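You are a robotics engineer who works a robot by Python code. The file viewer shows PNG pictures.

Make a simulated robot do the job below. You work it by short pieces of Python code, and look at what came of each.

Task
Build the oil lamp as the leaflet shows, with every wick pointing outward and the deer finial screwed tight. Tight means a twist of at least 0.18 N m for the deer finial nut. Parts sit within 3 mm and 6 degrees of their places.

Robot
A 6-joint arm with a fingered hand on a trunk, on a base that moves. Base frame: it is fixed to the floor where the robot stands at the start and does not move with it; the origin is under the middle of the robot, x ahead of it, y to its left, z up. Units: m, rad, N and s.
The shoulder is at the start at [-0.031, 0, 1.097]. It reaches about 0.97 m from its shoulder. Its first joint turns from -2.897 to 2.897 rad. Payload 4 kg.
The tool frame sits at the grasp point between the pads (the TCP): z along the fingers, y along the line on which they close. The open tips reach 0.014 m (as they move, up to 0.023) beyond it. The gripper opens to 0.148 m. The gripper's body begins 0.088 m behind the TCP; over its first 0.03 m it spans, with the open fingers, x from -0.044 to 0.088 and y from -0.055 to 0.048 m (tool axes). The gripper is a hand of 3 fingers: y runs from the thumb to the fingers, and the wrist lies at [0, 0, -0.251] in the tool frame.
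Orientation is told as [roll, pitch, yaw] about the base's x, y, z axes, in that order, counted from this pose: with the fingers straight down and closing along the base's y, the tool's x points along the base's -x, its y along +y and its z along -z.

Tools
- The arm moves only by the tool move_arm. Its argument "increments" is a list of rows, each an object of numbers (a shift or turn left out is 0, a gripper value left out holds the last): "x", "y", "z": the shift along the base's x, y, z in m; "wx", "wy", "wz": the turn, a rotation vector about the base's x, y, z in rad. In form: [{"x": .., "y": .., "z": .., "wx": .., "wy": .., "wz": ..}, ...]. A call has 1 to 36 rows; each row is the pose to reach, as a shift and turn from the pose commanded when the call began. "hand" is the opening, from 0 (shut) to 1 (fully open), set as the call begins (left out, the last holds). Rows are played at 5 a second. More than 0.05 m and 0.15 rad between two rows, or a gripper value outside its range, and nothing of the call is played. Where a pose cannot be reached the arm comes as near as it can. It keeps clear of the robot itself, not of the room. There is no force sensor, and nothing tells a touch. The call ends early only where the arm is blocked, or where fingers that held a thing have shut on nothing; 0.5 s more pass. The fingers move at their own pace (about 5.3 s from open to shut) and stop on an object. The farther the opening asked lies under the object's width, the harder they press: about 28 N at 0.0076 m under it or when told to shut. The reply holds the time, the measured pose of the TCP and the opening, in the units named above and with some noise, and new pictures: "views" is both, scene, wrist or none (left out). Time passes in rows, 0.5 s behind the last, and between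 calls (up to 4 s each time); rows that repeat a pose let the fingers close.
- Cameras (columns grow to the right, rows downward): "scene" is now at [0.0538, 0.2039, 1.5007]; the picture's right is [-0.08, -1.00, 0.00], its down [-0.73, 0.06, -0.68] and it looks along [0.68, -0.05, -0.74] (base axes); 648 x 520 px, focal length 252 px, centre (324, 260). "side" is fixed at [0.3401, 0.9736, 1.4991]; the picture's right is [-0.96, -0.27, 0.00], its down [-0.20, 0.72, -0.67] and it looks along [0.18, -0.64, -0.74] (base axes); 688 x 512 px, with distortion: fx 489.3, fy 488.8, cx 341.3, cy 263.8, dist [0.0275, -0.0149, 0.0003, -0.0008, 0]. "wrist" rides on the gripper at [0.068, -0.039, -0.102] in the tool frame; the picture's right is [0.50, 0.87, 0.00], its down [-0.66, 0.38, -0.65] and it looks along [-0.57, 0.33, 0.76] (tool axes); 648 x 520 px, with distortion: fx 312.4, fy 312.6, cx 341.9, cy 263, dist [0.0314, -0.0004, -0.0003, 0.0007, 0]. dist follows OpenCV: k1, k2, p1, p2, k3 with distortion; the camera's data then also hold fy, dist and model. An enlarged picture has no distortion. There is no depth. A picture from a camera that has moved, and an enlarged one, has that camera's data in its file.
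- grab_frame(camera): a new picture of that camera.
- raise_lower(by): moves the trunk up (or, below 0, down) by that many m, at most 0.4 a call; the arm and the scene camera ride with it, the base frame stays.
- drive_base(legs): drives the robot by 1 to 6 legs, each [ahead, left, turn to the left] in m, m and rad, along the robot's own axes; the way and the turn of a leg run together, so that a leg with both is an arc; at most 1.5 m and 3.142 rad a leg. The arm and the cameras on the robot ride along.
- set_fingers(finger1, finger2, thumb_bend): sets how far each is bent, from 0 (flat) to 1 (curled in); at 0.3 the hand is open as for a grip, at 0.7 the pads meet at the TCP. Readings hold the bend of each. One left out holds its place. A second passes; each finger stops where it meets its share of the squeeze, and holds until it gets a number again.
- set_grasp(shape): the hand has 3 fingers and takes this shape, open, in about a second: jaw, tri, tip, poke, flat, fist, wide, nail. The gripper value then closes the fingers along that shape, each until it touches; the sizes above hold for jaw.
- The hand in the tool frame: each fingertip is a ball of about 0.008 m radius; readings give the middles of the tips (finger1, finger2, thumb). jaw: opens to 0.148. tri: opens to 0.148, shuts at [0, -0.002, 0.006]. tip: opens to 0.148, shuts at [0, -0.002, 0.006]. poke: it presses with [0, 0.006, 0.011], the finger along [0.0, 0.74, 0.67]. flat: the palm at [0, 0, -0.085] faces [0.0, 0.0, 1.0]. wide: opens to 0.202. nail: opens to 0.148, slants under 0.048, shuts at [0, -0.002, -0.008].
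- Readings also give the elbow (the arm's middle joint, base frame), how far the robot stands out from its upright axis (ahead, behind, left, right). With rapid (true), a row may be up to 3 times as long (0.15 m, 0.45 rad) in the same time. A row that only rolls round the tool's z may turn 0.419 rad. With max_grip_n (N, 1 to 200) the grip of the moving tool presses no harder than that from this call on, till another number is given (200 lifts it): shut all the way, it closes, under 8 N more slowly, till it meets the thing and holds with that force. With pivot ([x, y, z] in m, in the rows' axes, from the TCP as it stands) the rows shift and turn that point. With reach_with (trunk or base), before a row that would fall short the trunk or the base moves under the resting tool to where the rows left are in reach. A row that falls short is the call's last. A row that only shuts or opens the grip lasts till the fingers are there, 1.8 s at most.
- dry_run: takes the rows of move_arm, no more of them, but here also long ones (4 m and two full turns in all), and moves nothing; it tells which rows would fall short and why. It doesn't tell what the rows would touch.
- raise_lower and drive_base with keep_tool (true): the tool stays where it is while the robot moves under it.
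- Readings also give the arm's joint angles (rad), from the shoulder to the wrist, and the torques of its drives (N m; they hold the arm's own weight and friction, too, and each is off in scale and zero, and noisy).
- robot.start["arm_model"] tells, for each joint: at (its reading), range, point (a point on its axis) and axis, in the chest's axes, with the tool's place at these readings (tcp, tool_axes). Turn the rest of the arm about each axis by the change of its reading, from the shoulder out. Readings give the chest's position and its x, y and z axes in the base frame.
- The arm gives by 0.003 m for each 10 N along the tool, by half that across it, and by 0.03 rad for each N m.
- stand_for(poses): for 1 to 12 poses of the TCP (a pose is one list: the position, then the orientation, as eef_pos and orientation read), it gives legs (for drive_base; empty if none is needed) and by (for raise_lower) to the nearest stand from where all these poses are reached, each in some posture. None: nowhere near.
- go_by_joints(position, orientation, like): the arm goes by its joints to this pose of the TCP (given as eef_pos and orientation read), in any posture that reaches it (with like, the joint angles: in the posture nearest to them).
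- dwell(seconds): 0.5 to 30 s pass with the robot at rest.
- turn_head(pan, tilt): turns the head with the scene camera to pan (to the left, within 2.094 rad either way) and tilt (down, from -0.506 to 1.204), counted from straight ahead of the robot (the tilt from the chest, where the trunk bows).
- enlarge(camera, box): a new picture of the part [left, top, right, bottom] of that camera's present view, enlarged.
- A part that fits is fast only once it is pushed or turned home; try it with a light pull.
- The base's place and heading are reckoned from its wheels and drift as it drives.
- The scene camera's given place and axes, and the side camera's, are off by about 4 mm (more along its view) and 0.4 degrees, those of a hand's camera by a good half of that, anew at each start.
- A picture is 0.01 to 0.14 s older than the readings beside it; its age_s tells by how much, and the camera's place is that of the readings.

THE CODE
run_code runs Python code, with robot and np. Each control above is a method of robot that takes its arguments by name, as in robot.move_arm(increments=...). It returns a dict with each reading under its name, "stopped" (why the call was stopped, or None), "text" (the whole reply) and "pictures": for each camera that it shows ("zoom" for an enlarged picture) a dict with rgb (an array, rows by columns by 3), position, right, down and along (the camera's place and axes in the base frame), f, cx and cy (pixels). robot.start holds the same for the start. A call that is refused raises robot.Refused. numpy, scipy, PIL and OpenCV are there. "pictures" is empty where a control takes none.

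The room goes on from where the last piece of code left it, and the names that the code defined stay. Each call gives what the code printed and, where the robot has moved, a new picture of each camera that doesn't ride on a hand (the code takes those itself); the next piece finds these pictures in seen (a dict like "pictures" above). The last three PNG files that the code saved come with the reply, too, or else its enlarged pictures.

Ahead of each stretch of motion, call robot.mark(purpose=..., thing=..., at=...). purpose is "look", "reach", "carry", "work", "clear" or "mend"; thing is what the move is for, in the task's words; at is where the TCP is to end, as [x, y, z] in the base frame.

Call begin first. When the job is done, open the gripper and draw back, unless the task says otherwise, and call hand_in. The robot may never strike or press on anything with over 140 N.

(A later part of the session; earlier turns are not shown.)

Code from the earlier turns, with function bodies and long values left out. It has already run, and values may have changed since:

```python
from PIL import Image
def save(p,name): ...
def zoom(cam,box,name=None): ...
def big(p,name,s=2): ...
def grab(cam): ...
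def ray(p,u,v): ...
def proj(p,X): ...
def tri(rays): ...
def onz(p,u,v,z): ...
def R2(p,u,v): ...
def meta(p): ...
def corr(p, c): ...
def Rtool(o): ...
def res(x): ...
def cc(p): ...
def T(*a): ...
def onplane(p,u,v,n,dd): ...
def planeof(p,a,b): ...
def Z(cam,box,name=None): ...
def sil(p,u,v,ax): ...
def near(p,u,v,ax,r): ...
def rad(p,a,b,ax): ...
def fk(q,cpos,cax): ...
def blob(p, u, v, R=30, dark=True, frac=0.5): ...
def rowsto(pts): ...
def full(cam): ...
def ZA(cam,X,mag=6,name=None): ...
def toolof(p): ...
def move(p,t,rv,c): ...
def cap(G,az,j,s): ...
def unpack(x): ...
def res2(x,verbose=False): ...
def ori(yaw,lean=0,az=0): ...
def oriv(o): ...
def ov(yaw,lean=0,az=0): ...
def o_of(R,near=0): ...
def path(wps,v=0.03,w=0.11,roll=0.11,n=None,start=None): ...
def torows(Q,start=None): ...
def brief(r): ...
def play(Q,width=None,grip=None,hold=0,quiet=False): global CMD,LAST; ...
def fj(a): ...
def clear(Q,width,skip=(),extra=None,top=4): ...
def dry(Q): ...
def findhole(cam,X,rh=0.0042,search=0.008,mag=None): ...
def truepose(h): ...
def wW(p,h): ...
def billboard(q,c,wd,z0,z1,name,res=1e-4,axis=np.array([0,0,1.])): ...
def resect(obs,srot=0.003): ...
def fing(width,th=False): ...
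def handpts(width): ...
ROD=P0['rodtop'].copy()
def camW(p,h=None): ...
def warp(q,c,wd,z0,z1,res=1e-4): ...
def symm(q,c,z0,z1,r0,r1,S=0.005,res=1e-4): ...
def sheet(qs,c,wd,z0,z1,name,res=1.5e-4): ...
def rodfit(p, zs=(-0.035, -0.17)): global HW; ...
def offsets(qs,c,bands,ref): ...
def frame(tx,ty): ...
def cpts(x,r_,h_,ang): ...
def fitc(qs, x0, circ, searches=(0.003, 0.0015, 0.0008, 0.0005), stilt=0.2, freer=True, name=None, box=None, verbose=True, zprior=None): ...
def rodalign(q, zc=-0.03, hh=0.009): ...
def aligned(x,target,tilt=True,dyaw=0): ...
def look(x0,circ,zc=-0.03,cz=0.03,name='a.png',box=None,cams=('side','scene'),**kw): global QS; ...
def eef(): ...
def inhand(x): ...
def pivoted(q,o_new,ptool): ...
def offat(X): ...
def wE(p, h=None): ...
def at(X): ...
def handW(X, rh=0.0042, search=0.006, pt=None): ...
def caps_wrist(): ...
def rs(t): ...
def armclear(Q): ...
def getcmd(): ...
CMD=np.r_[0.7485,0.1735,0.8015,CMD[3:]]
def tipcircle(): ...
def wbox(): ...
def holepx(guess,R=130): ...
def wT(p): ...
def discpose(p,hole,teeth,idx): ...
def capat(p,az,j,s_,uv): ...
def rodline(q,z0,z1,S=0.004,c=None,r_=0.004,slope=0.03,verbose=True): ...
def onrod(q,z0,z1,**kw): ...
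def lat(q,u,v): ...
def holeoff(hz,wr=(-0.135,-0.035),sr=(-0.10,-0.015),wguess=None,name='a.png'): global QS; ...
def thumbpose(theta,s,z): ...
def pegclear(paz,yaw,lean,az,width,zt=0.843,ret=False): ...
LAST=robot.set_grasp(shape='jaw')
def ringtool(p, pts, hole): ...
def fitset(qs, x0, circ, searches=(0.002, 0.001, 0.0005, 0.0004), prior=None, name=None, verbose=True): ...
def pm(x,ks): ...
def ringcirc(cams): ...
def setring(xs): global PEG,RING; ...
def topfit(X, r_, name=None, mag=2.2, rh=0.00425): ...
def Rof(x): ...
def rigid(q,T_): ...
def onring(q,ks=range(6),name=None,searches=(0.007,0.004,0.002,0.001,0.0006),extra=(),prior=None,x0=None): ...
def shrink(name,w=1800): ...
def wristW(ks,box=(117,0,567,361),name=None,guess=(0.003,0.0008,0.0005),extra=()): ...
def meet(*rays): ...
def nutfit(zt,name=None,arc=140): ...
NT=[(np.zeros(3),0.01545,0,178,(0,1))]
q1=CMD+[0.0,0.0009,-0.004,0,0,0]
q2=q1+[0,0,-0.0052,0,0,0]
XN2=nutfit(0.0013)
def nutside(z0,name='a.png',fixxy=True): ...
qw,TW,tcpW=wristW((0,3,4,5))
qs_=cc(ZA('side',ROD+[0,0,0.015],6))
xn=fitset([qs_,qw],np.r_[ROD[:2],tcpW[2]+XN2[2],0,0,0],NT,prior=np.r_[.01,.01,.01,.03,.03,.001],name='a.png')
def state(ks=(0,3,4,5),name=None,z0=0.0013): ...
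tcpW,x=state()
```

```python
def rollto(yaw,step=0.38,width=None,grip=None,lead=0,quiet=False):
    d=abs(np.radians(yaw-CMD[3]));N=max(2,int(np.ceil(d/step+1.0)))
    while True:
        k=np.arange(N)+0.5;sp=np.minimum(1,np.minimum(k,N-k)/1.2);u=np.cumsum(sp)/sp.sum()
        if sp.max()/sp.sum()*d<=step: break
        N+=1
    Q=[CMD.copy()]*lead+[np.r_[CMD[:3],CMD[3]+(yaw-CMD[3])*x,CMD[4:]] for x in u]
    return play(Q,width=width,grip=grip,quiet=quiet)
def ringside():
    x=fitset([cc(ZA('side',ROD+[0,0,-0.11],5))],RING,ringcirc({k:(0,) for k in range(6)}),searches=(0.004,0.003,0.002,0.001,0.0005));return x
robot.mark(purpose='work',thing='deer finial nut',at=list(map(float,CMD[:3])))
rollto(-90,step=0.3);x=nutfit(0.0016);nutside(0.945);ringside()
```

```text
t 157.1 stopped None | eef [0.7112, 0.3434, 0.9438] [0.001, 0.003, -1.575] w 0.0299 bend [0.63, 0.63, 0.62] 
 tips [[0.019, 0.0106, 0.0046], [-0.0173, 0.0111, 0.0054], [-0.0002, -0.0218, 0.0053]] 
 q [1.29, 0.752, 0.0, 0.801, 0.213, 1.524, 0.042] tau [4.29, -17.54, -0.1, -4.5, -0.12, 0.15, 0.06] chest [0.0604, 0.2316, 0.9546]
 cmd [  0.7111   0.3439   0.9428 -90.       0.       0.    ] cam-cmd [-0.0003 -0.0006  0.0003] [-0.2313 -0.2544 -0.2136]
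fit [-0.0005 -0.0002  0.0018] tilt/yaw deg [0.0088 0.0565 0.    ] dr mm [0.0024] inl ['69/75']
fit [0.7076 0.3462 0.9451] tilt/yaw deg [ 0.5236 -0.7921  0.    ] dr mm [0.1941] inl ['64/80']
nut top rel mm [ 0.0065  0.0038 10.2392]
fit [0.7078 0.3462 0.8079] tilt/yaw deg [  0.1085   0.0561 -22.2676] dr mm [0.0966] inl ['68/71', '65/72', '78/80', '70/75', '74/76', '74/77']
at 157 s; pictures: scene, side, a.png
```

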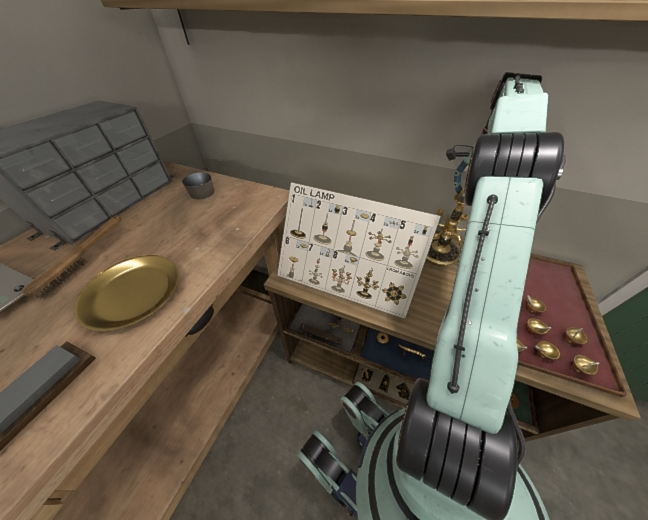

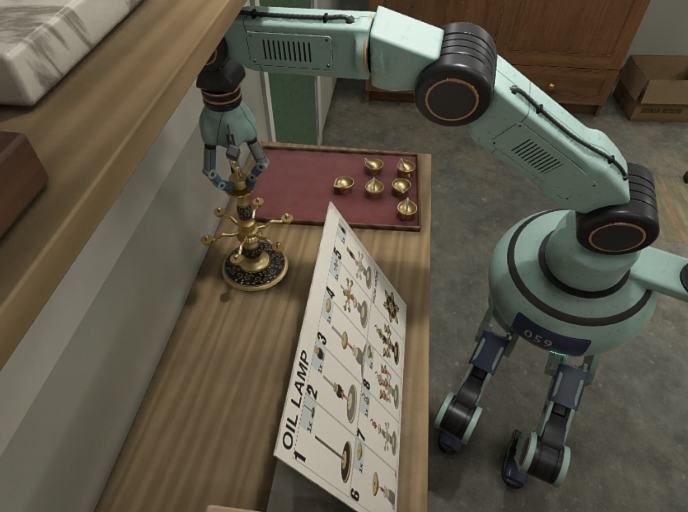

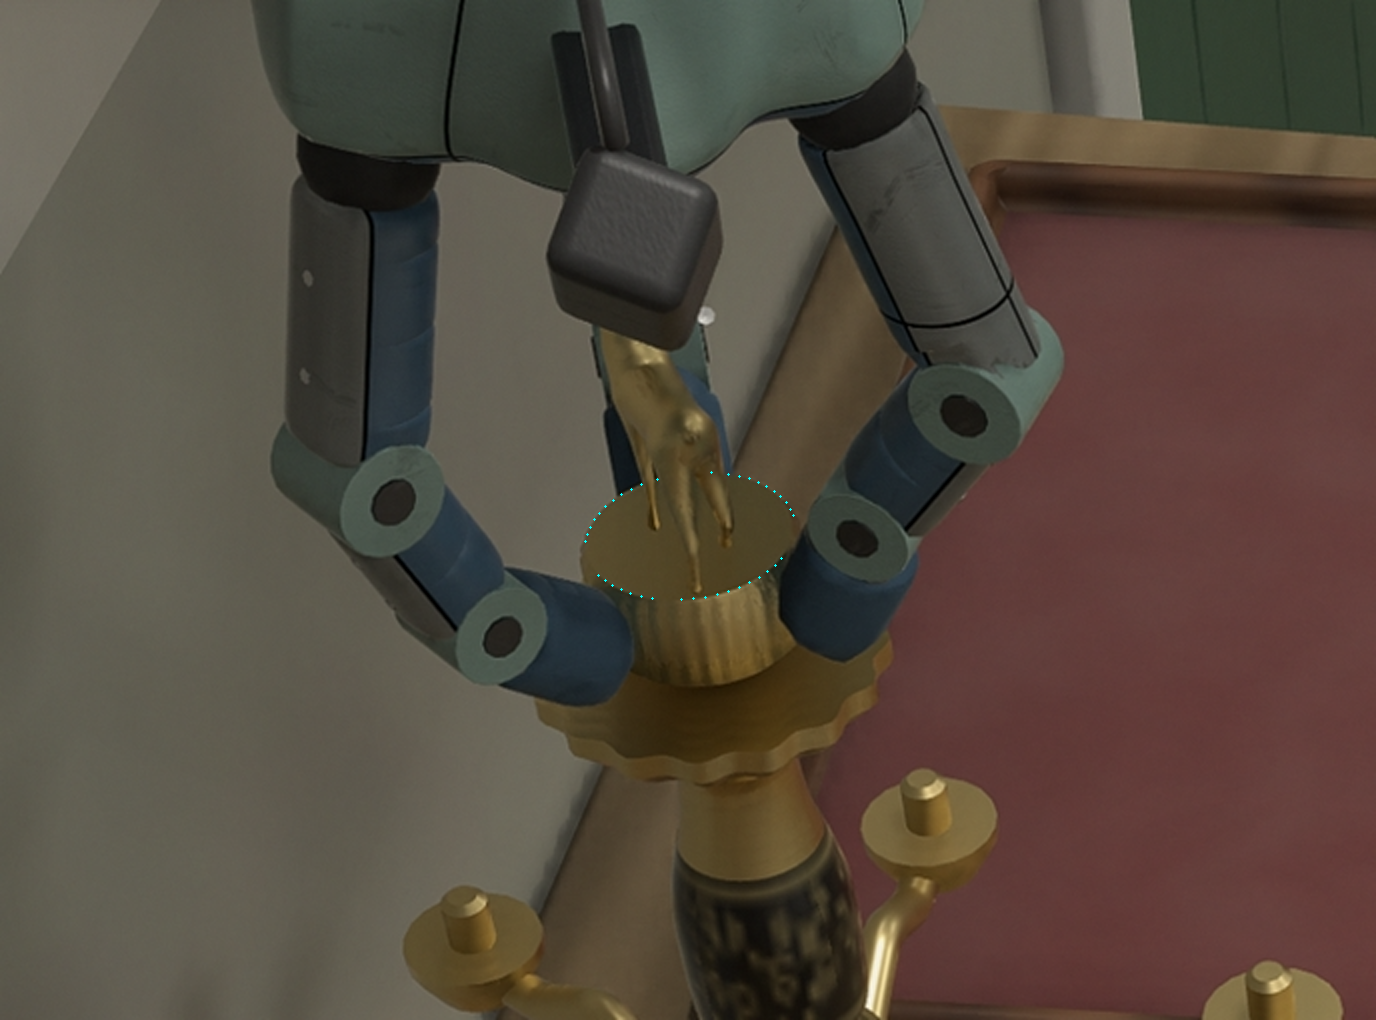

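```python
rollto(-250);x=nutfit(0.0018,'b.png');nutside(0.9446);ringside();print(LAST["joints allow a turn about the tool's z of"])
```

```text
t 159.2 stopped None | eef [0.71, 0.3432, 0.9431] [-0.002, 0.006, 1.917] w 0.03 bend [0.63, 0.63, 0.62] 
 tips [[0.0189, 0.01, 0.0047], [-0.0176, 0.0103, 0.0057], [-0.0002, -0.0218, 0.0053]] 
 q [1.288, 0.752, 0.0, 0.803, 0.208, 1.524, 2.836] tau [4.15, -17.71, -0.27, -5.03, -0.11, 0.09, 0.07] chest [0.0604, 0.2316, 0.9546]
 cmd [   0.7111    0.3439    0.9428 -250.        0.        0.    ] cam-cmd [-0.0008  0.     -0.0005] [-0.1586 -0.1382  0.1916]
fit [-0.0003 -0.0008  0.0017] tilt/yaw deg [-0.2253 -0.3267  0.    ] dr mm [0.0019] inl ['84/84']
fit [0.7076 0.3462 0.9446] tilt/yaw deg [ 0.2396 -0.4217  0.    ] dr mm [0.1225] inl ['56/65']
nut top rel mm [0.0009 0.0005 9.6742]
fit [0.7078 0.3462 0.8079] tilt/yaw deg [  0.0968   0.0537 -22.2647] dr mm [0.0944] inl ['67/70', '69/74', '78/80', '69/77', '74/76', '74/77']
[0.175, -5.76]
at 159 s; pictures: scene, side, b.png, a.png
```

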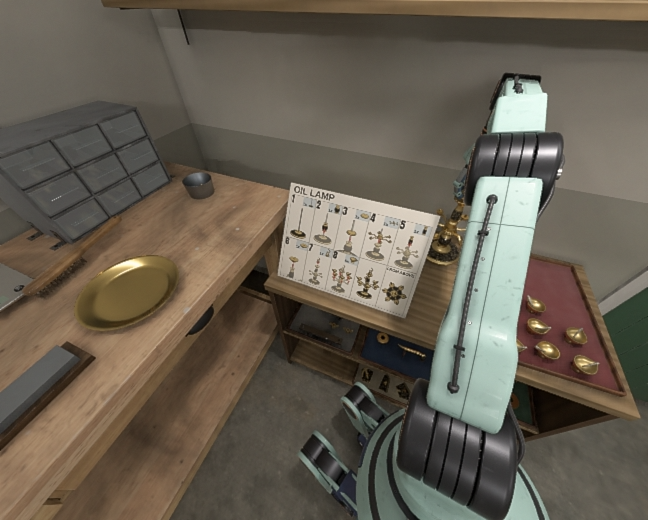

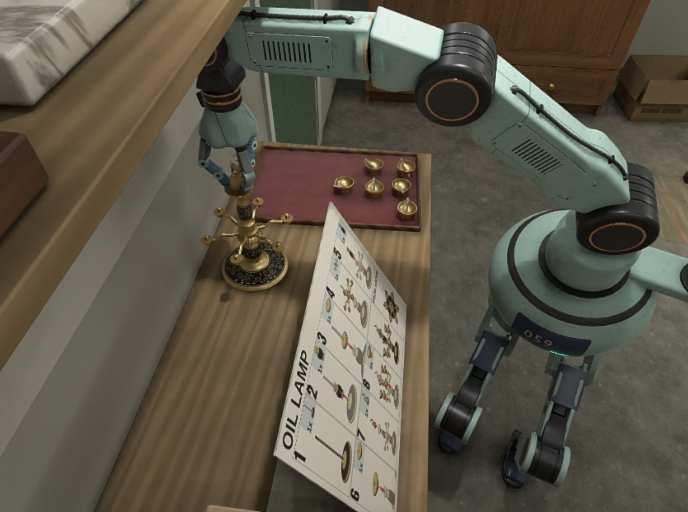

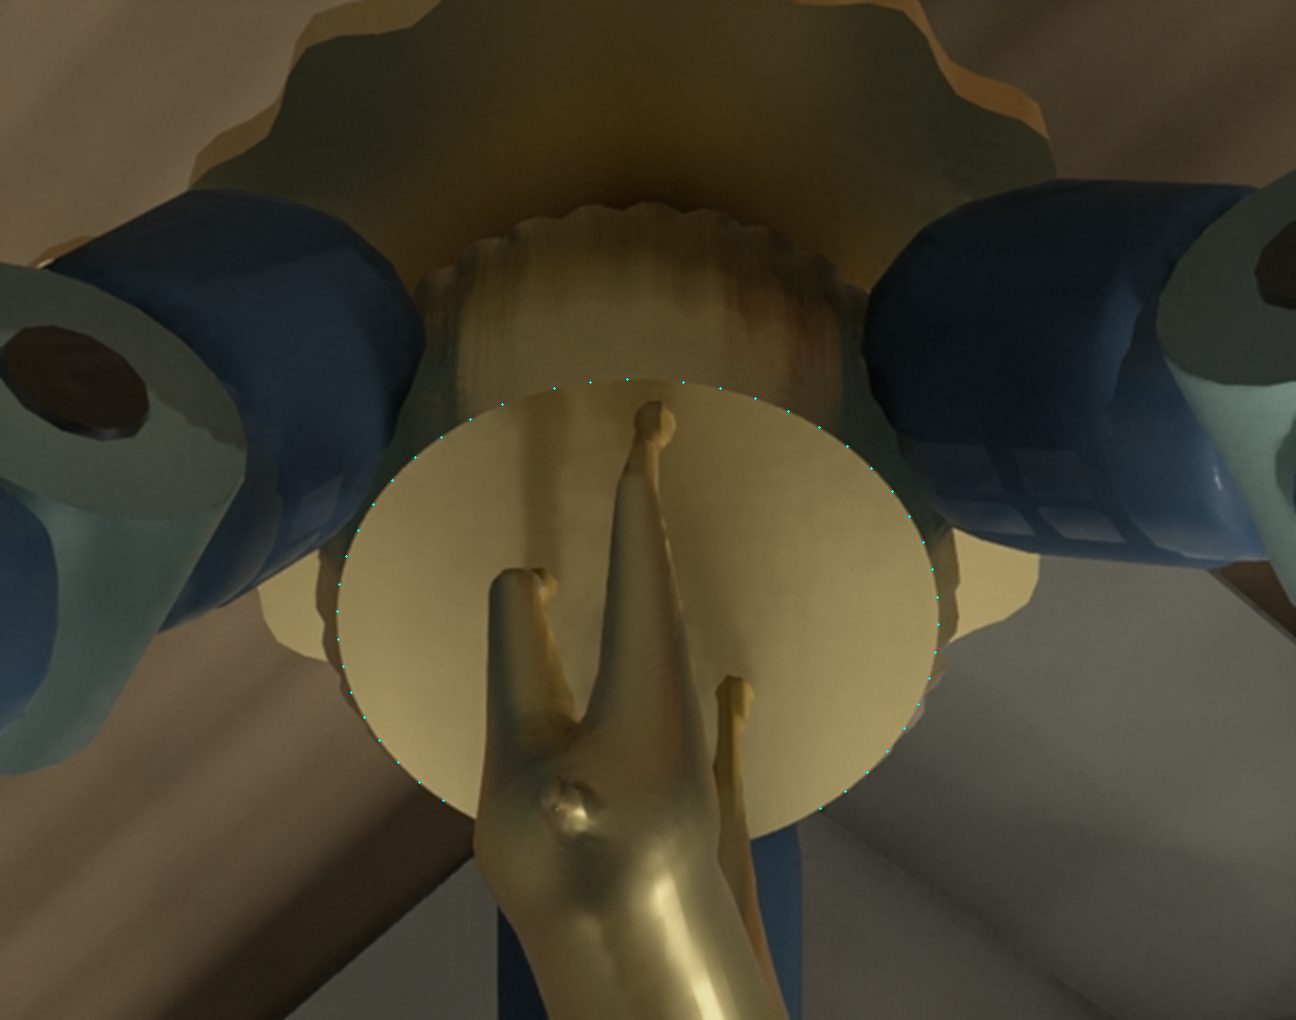

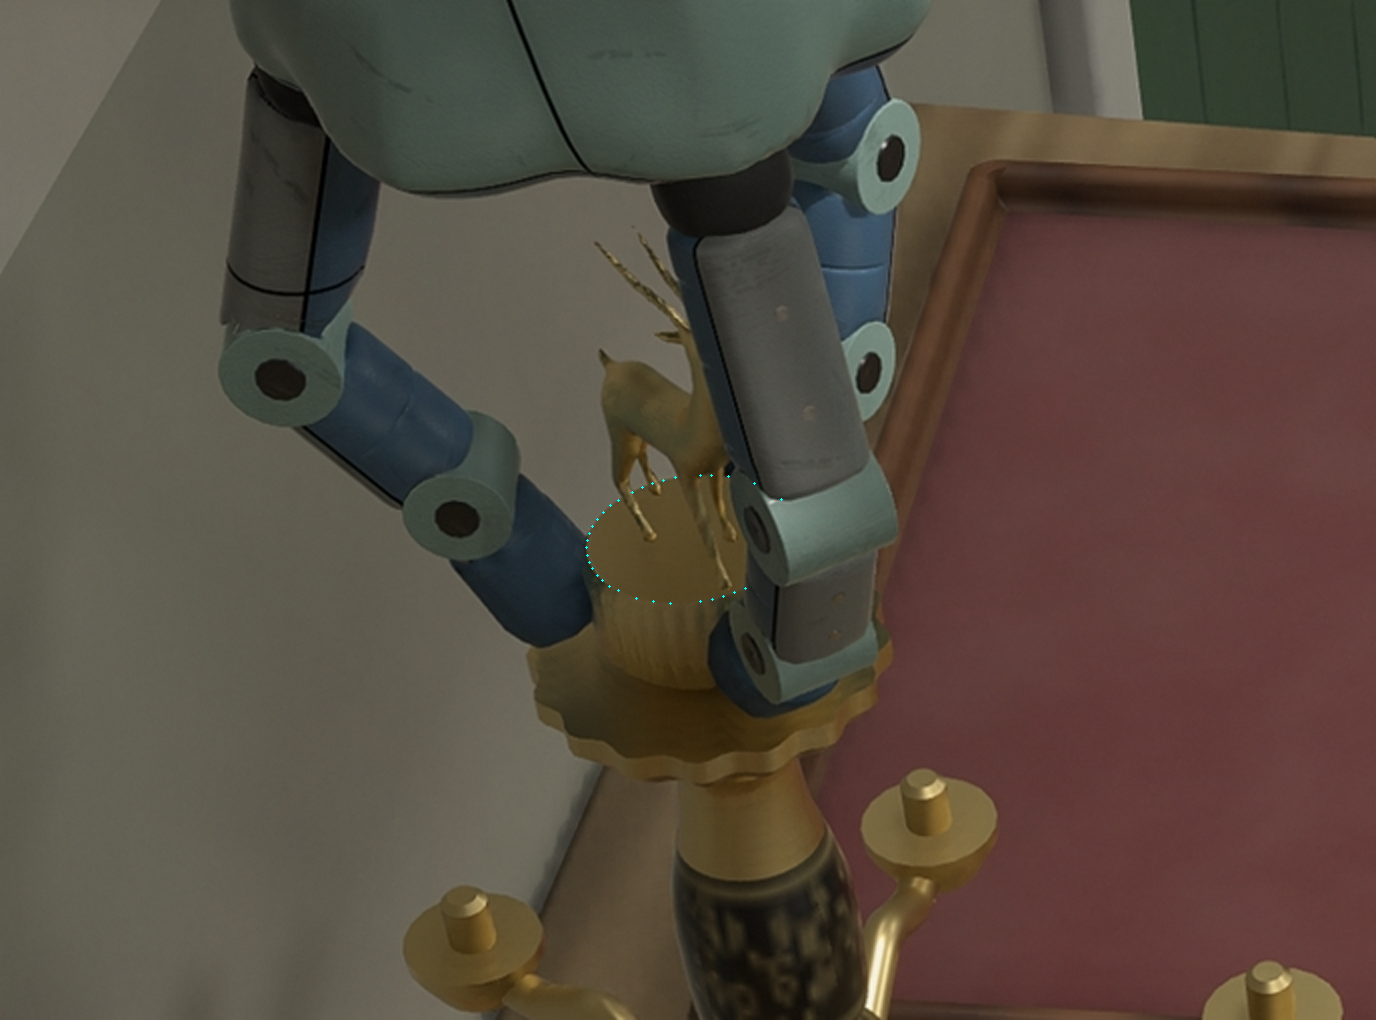

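```python
def rollto(yaw,step=0.38,width=None,grip=None,lead=0,quiet=False,dz=0):
    d=abs(np.radians(yaw-CMD[3]));N=max(2,int(np.ceil(d/step+1.0)))
    while True:
        k=np.arange(N)+0.5;sp=np.minimum(1,np.minimum(k,N-k)/1.2);u=np.cumsum(sp)/sp.sum()
        if sp.max()/sp.sum()*d<=step: break
        N+=1
    mk=lambda dz:[CMD.copy()]*lead+[np.r_[CMD[:2],CMD[2]+dz*x,CMD[3]+(yaw-CMD[3])*x,CMD[4:]] for x in u]
    try: return play(mk(dz),width=width,grip=grip,quiet=quiet)
    except robot.Refused as e:
        print('refused:',str(e)[:200]);return play(mk(0),width=width,grip=grip,quiet=quiet)
def regrip(grip=12,yaw=75):
    play([CMD],width=0.041,quiet=True);rollto(yaw,step=0.41,quiet=True);x=nutfit(0.002);play([CMD],width=0,grip=grip,quiet=True);tipcircle();print('tau',LAST['joint torques'],'t',LAST['time_s'])
regrip();rollto(-250,dz=-0.0011);x=nutfit(0.002,'b.png');nutside(0.9435);ringside()
```

```text
fit [-0.      0.0002  0.0019] tilt/yaw deg [-0.1558 -0.1069  0.    ] dr mm [-0.0012] inl ['71/74']
tip circle [0.0008 0.0008 0.0216] z [0.0047 0.0052 0.005 ]
tau [4.32, -20.29, -0.21, -5.85, -0.13, -0.19, 0.03] t 165.2
t 169.0 stopped None | eef [0.7115, 0.3427, 0.9409] [-0.001, -0.004, 1.919] w 0.0305 bend [0.63, 0.63, 0.62] 
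 tips [[0.0194, 0.0112, 0.0048], [-0.019, 0.0106, 0.0045], [-0.0004, -0.0208, 0.005]] 
 q [1.29, 0.761, 0.0, 0.794, 0.213, 1.527, 2.833] tau [4.27, -20.06, -0.2, -5.82, -0.05, -0.16, 0.05] chest [0.0605, 0.2315, 0.9546]
 cmd [   0.7111    0.3439    0.9417 -250.        0.        0.    ] cam-cmd [ 0.0009 -0.0006 -0.0001] [-0.0814  0.0245 -0.1994]
fit [0.     0.0004 0.0028] tilt/yaw deg [ 0.1806 -0.2952  0.    ] dr mm [0.0042] inl ['78/79']
fit [0.7076 0.3462 0.9435] tilt/yaw deg [ 0.2715 -0.4687  0.    ] dr mm [0.1311] inl ['57/66']
nut top rel mm [0.0008 0.0005 8.5783]
fit [0.7078 0.3462 0.8079] tilt/yaw deg [  0.1006   0.0556 -22.2668] dr mm [0.0961] inl ['68/71', '68/73', '78/80', '69/76', '74/76', '74/77']
at 169 s; pictures: scene, side, b.png, a.png
```

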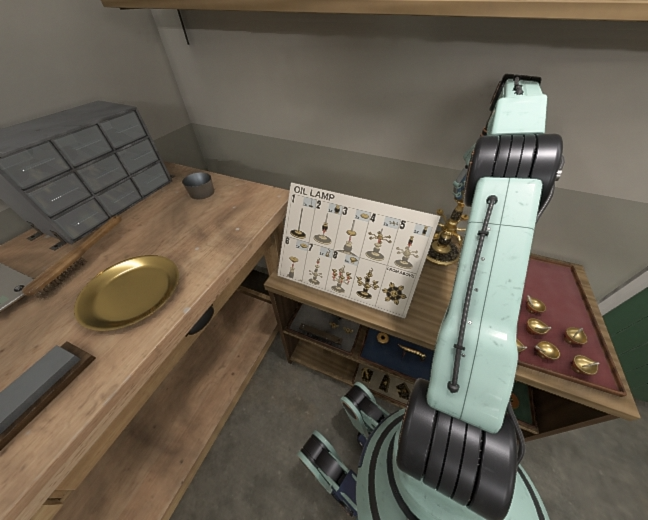

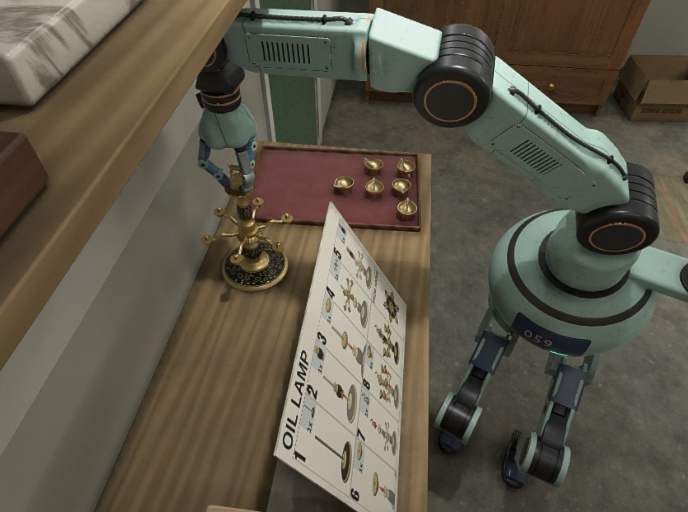

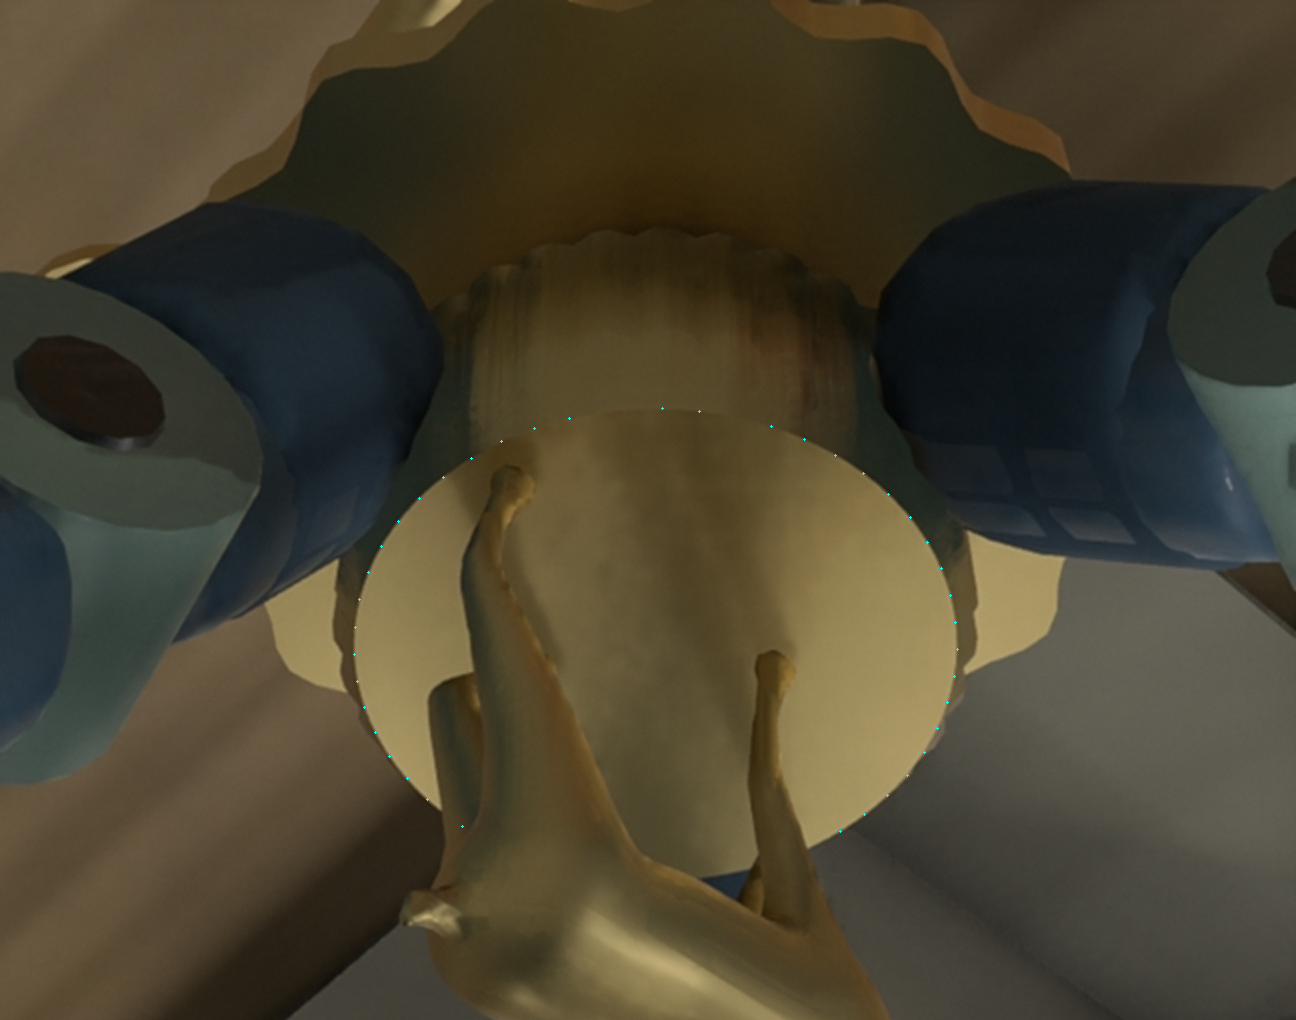

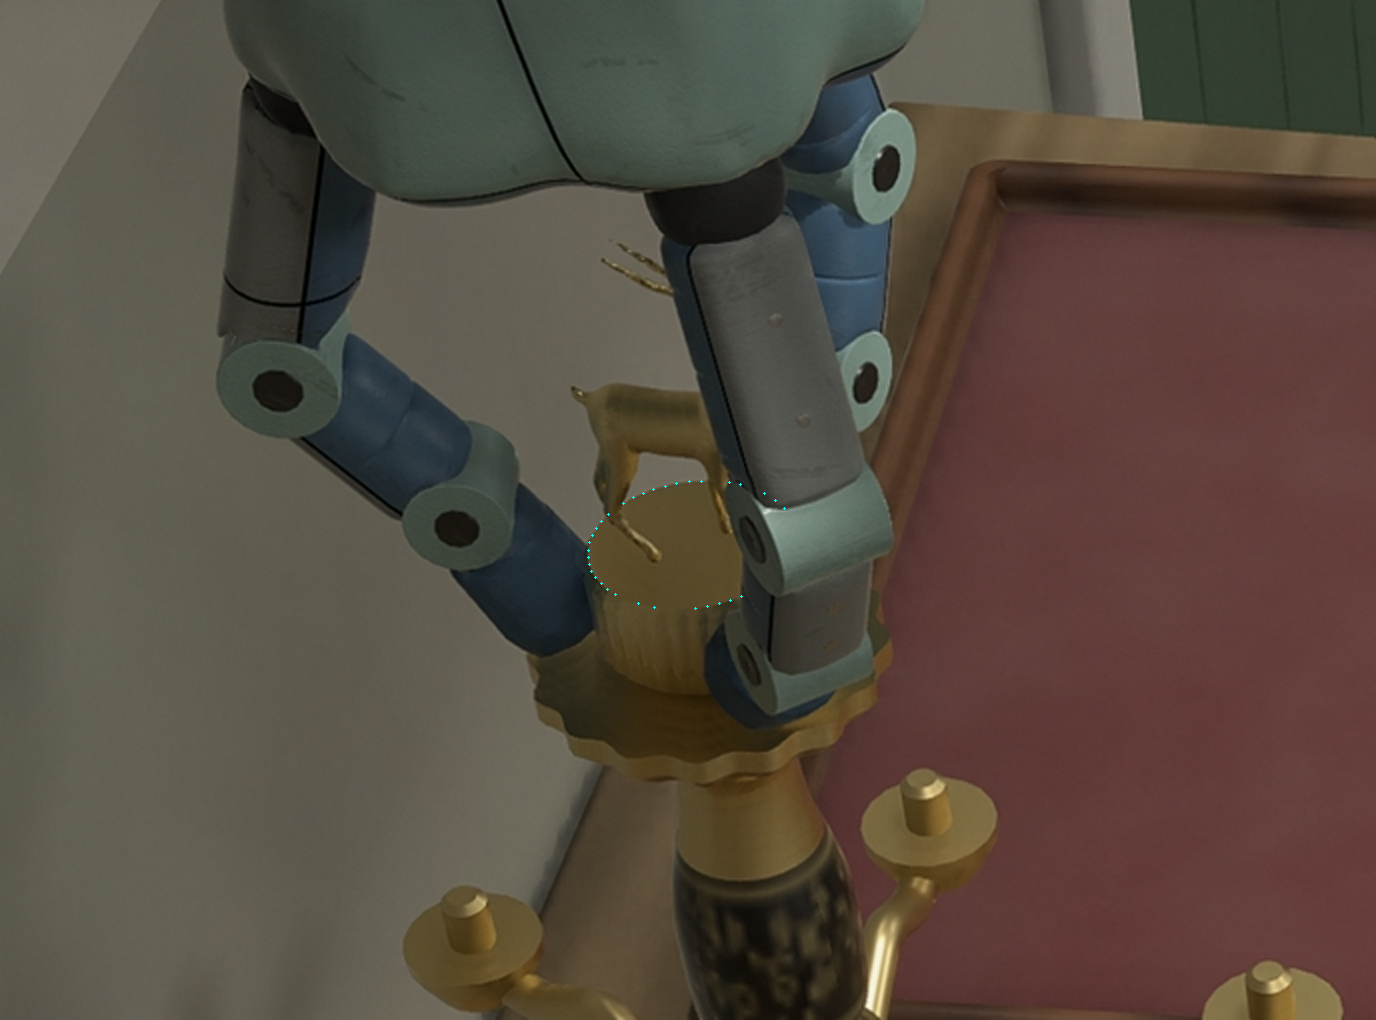

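```python
def regrip(grip=12,yaw=75,dz=0):
    play([CMD],width=0.041,quiet=True);rollto(yaw,step=0.41,quiet=True,dz=dz);x=nutfit(0.002);play([CMD],width=0,grip=grip,quiet=True);tipcircle();print('tau',LAST['joint torques'],'t',LAST['time_s'])
regrip(dz=0.0007)
PG=Z('wrist',[262,170,422,298],'c.png')
rollto(-250,dz=-0.0011);x=nutfit(0.002,'b.png');xs_=nutside(0.9424);ringside()
q=cc(ZA('side',ROD+[0,0,0.015],6));sheet([q],ROD,0.035,-0.04,0.025,'a.png',res=6e-5)
```

```text
fit [-0.0007  0.0003  0.0013] tilt/yaw deg [-0.2782  0.0061  0.    ] dr mm [-0.0023] inl ['64/72']
tip circle [0.0009 0.0003 0.0221] z [0.0066 0.0055 0.005 ]
tau [4.2, -20.05, -0.31, -6.0, -0.07, -0.18, 0.04] t 174.9
t 178.7 stopped None | eef [0.711, 0.344, 0.9404] [0.001, -0.002, 1.919] w 0.0301 bend [0.62, 0.63, 0.62] 
 tips [[0.0207, 0.0104, 0.0043], [-0.0188, 0.0098, 0.0057], [0.0008, -0.0218, 0.005]] 
 q [1.288, 0.756, 0.0, 0.805, 0.211, 1.522, 2.833] tau [4.32, -19.66, -0.6, -5.65, -0.14, -0.06, 0.04] chest [0.0605, 0.2315, 0.9546]
 cmd [   0.7111    0.3439    0.9413 -250.        0.        0.    ] cam-cmd [-0.0016 -0.0004 -0.001 ] [-0.072   0.0078 -0.0822]
fit [-0.0008 -0.0006  0.0026] tilt/yaw deg [-0.9572  0.2545 -0.    ] dr mm [0.0067] inl ['68/77']
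fit [0.7076 0.3462 0.9423] tilt/yaw deg [ 0.1386 -0.6209  0.    ] dr mm [0.1436] inl ['50/59']
nut top rel mm [-0.0002 -0.0001  7.4402]
fit [0.7078 0.3462 0.8078] tilt/yaw deg [  0.1068   0.0587 -22.2725] dr mm [0.0937] inl ['67/71', '68/73', '78/80', '71/78', '74/76', '74/77']
at 179 s; pictures: scene, side, c.png, b.png, a.png
```

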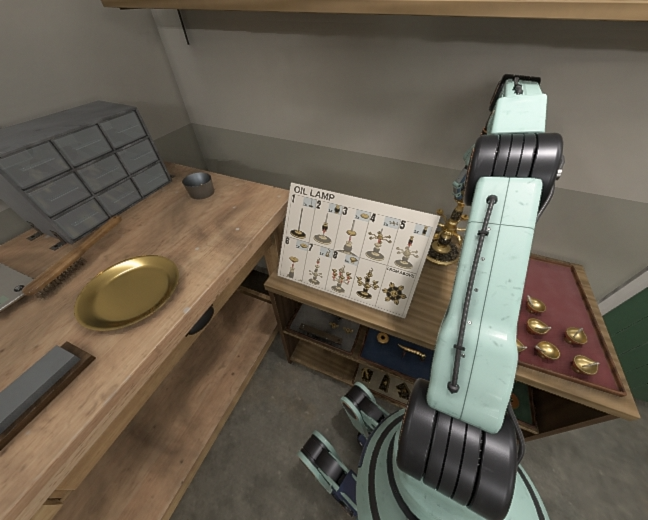

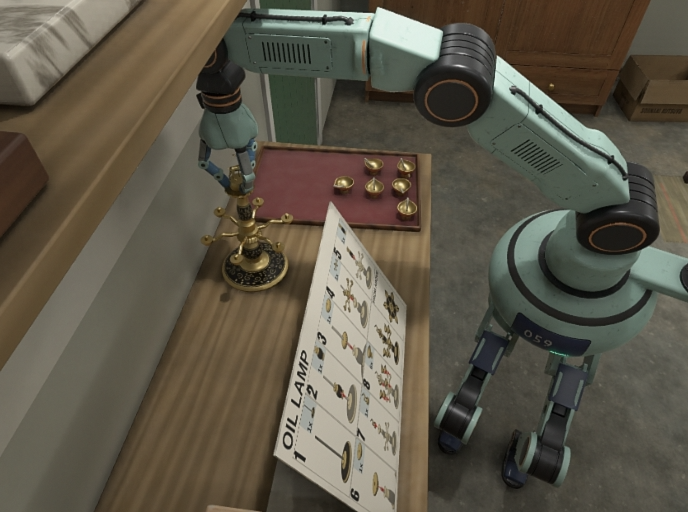

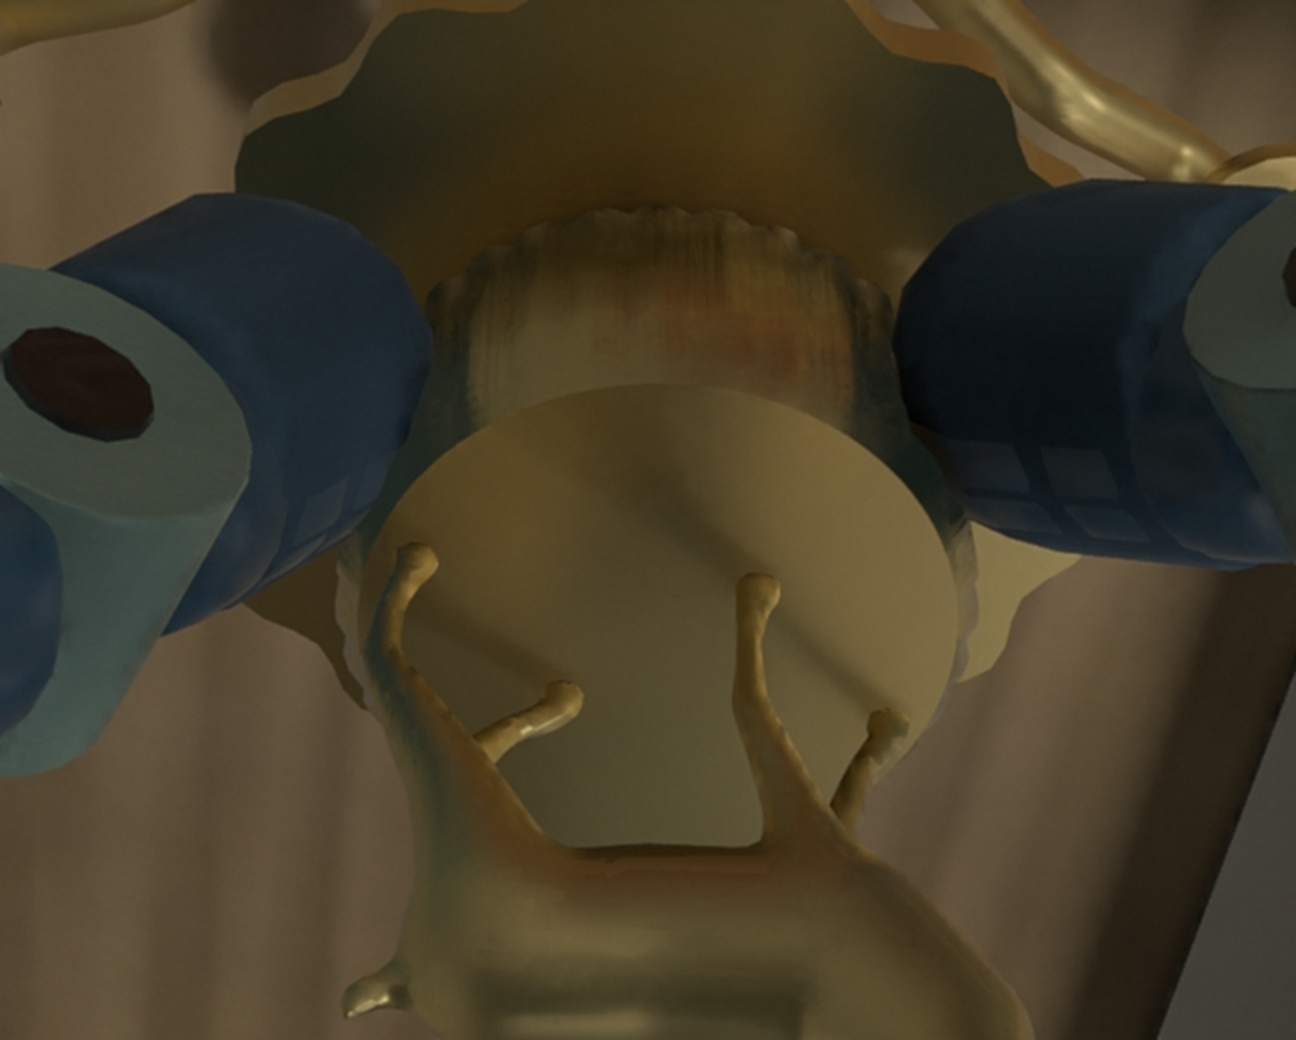

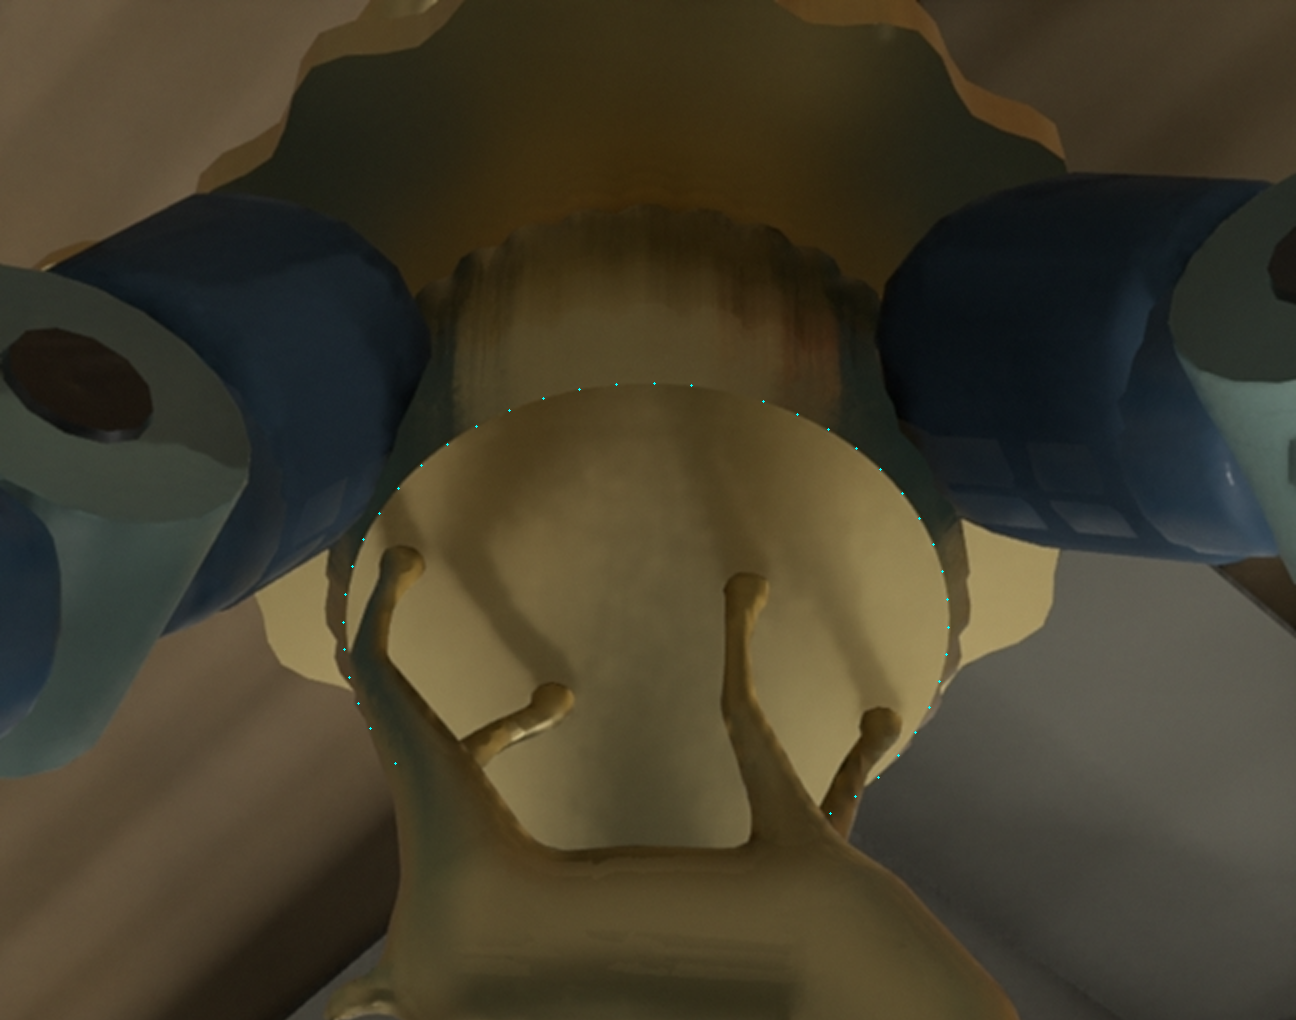

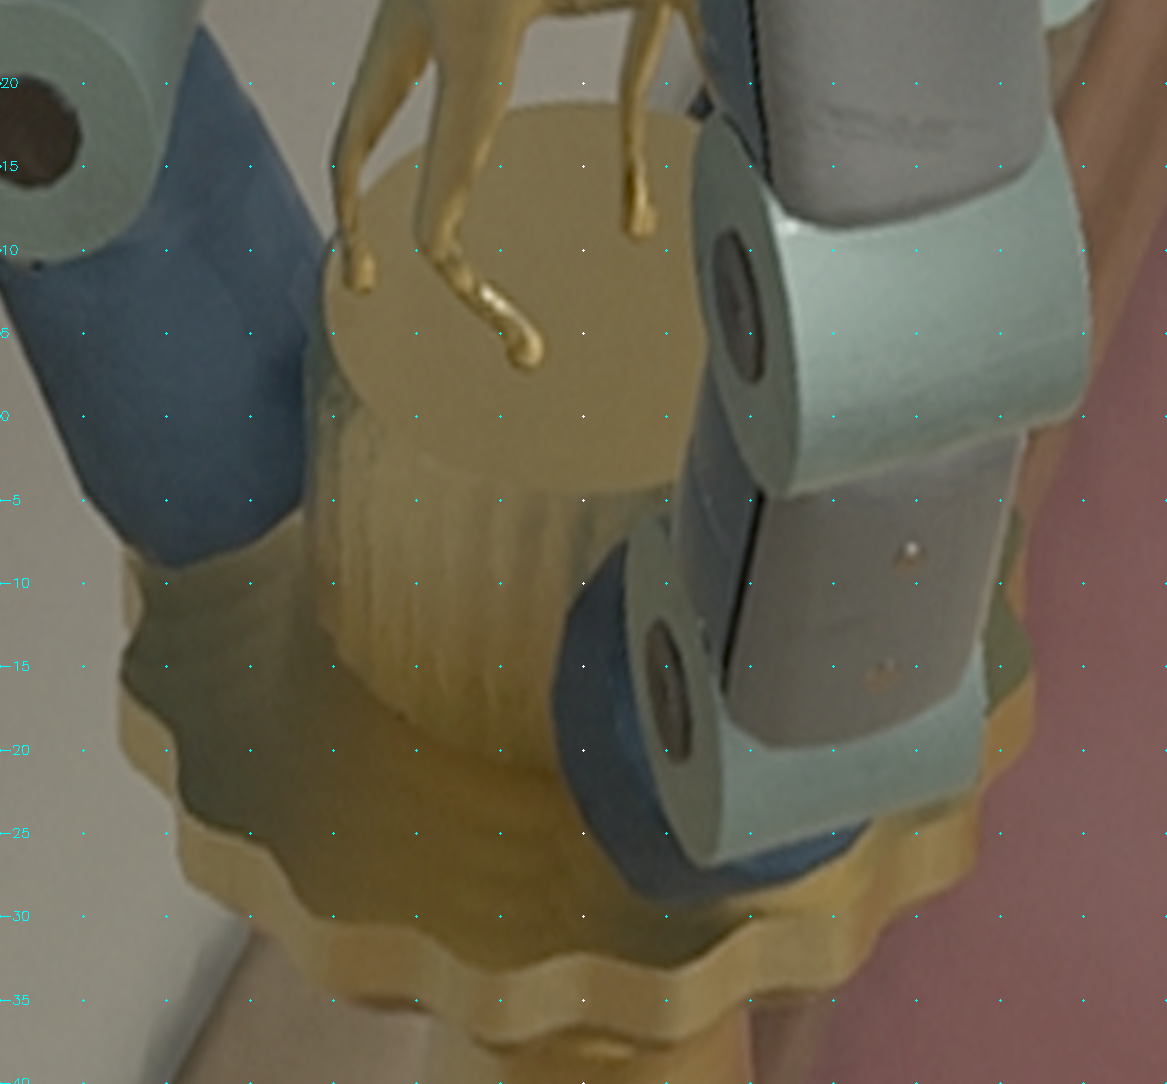

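```python
def pair(p0,p1,name):
    Image.fromarray(np.hstack([np.asarray(p0['rgb']),np.asarray(p1['rgb'])]).astype(np.uint8)).save(name)
regrip(grip=8,dz=0.0008)
PG=Z('wrist',[262,170,422,298])
rollto(-250,dz=-0.0011);x=nutfit(0.002);xs_=nutside(0.9412);ringside();pair(PG,Z('wrist',[262,170,422,298]),'b.png')
q=cc(ZA('side',ROD+[0,0,0.015],6));sheet([q],ROD,0.035,-0.04,0.025,'a.png',res=6e-5)
```

```text
fit [-0.0013 -0.0006  0.0035] tilt/yaw deg [-2.5829  1.9557  0.    ] dr mm [0.0125] inl ['57/70']
tip circle [-0.      0.0009  0.0225] z [0.006  0.0051 0.0048]
tau [4.26, -20.22, -0.45, -6.33, 0.05, -0.21, 0.05] t 184.8
t 188.8 stopped None | eef [0.7115, 0.3424, 0.9407] [-0.002, -0.003, 1.923] w 0.0305 bend [0.62, 0.62, 0.61] 
 tips [[0.0194, 0.0117, 0.0064], [-0.0201, 0.011, 0.0051], [-0.0005, -0.0216, 0.0048]] 
 q [1.288, 0.754, 0.0, 0.808, 0.211, 1.518, 2.827] tau [3.27, -20.93, -0.34, -5.74, 0.13, -0.03, 0.08] chest [0.0607, 0.2314, 0.9546]
 cmd [   0.7111    0.3439    0.941  -250.        0.        0.    ] cam-cmd [ 0.0002 -0.0021 -0.0024] [ 0.0425 -0.032  -0.0889]
fit [-0.0007 -0.0004  0.0029] tilt/yaw deg [ 0.852  -1.5647 -0.    ] dr mm [0.007] inl ['55/65']
fit [0.7076 0.3462 0.9412] tilt/yaw deg [ 0.2407 -0.5246  0.    ] dr mm [0.1337] inl ['46/53']
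nut top rel mm [0.0008 0.0005 6.2863]
fit [0.7077 0.3463 0.8079] tilt/yaw deg [  0.1044   0.0545 -22.2692] dr mm [0.0965] inl ['68/71', '67/75', '78/80', '69/76', '73/76', '74/77']
at 189 s; pictures: scene, side, b.png, a.png
```

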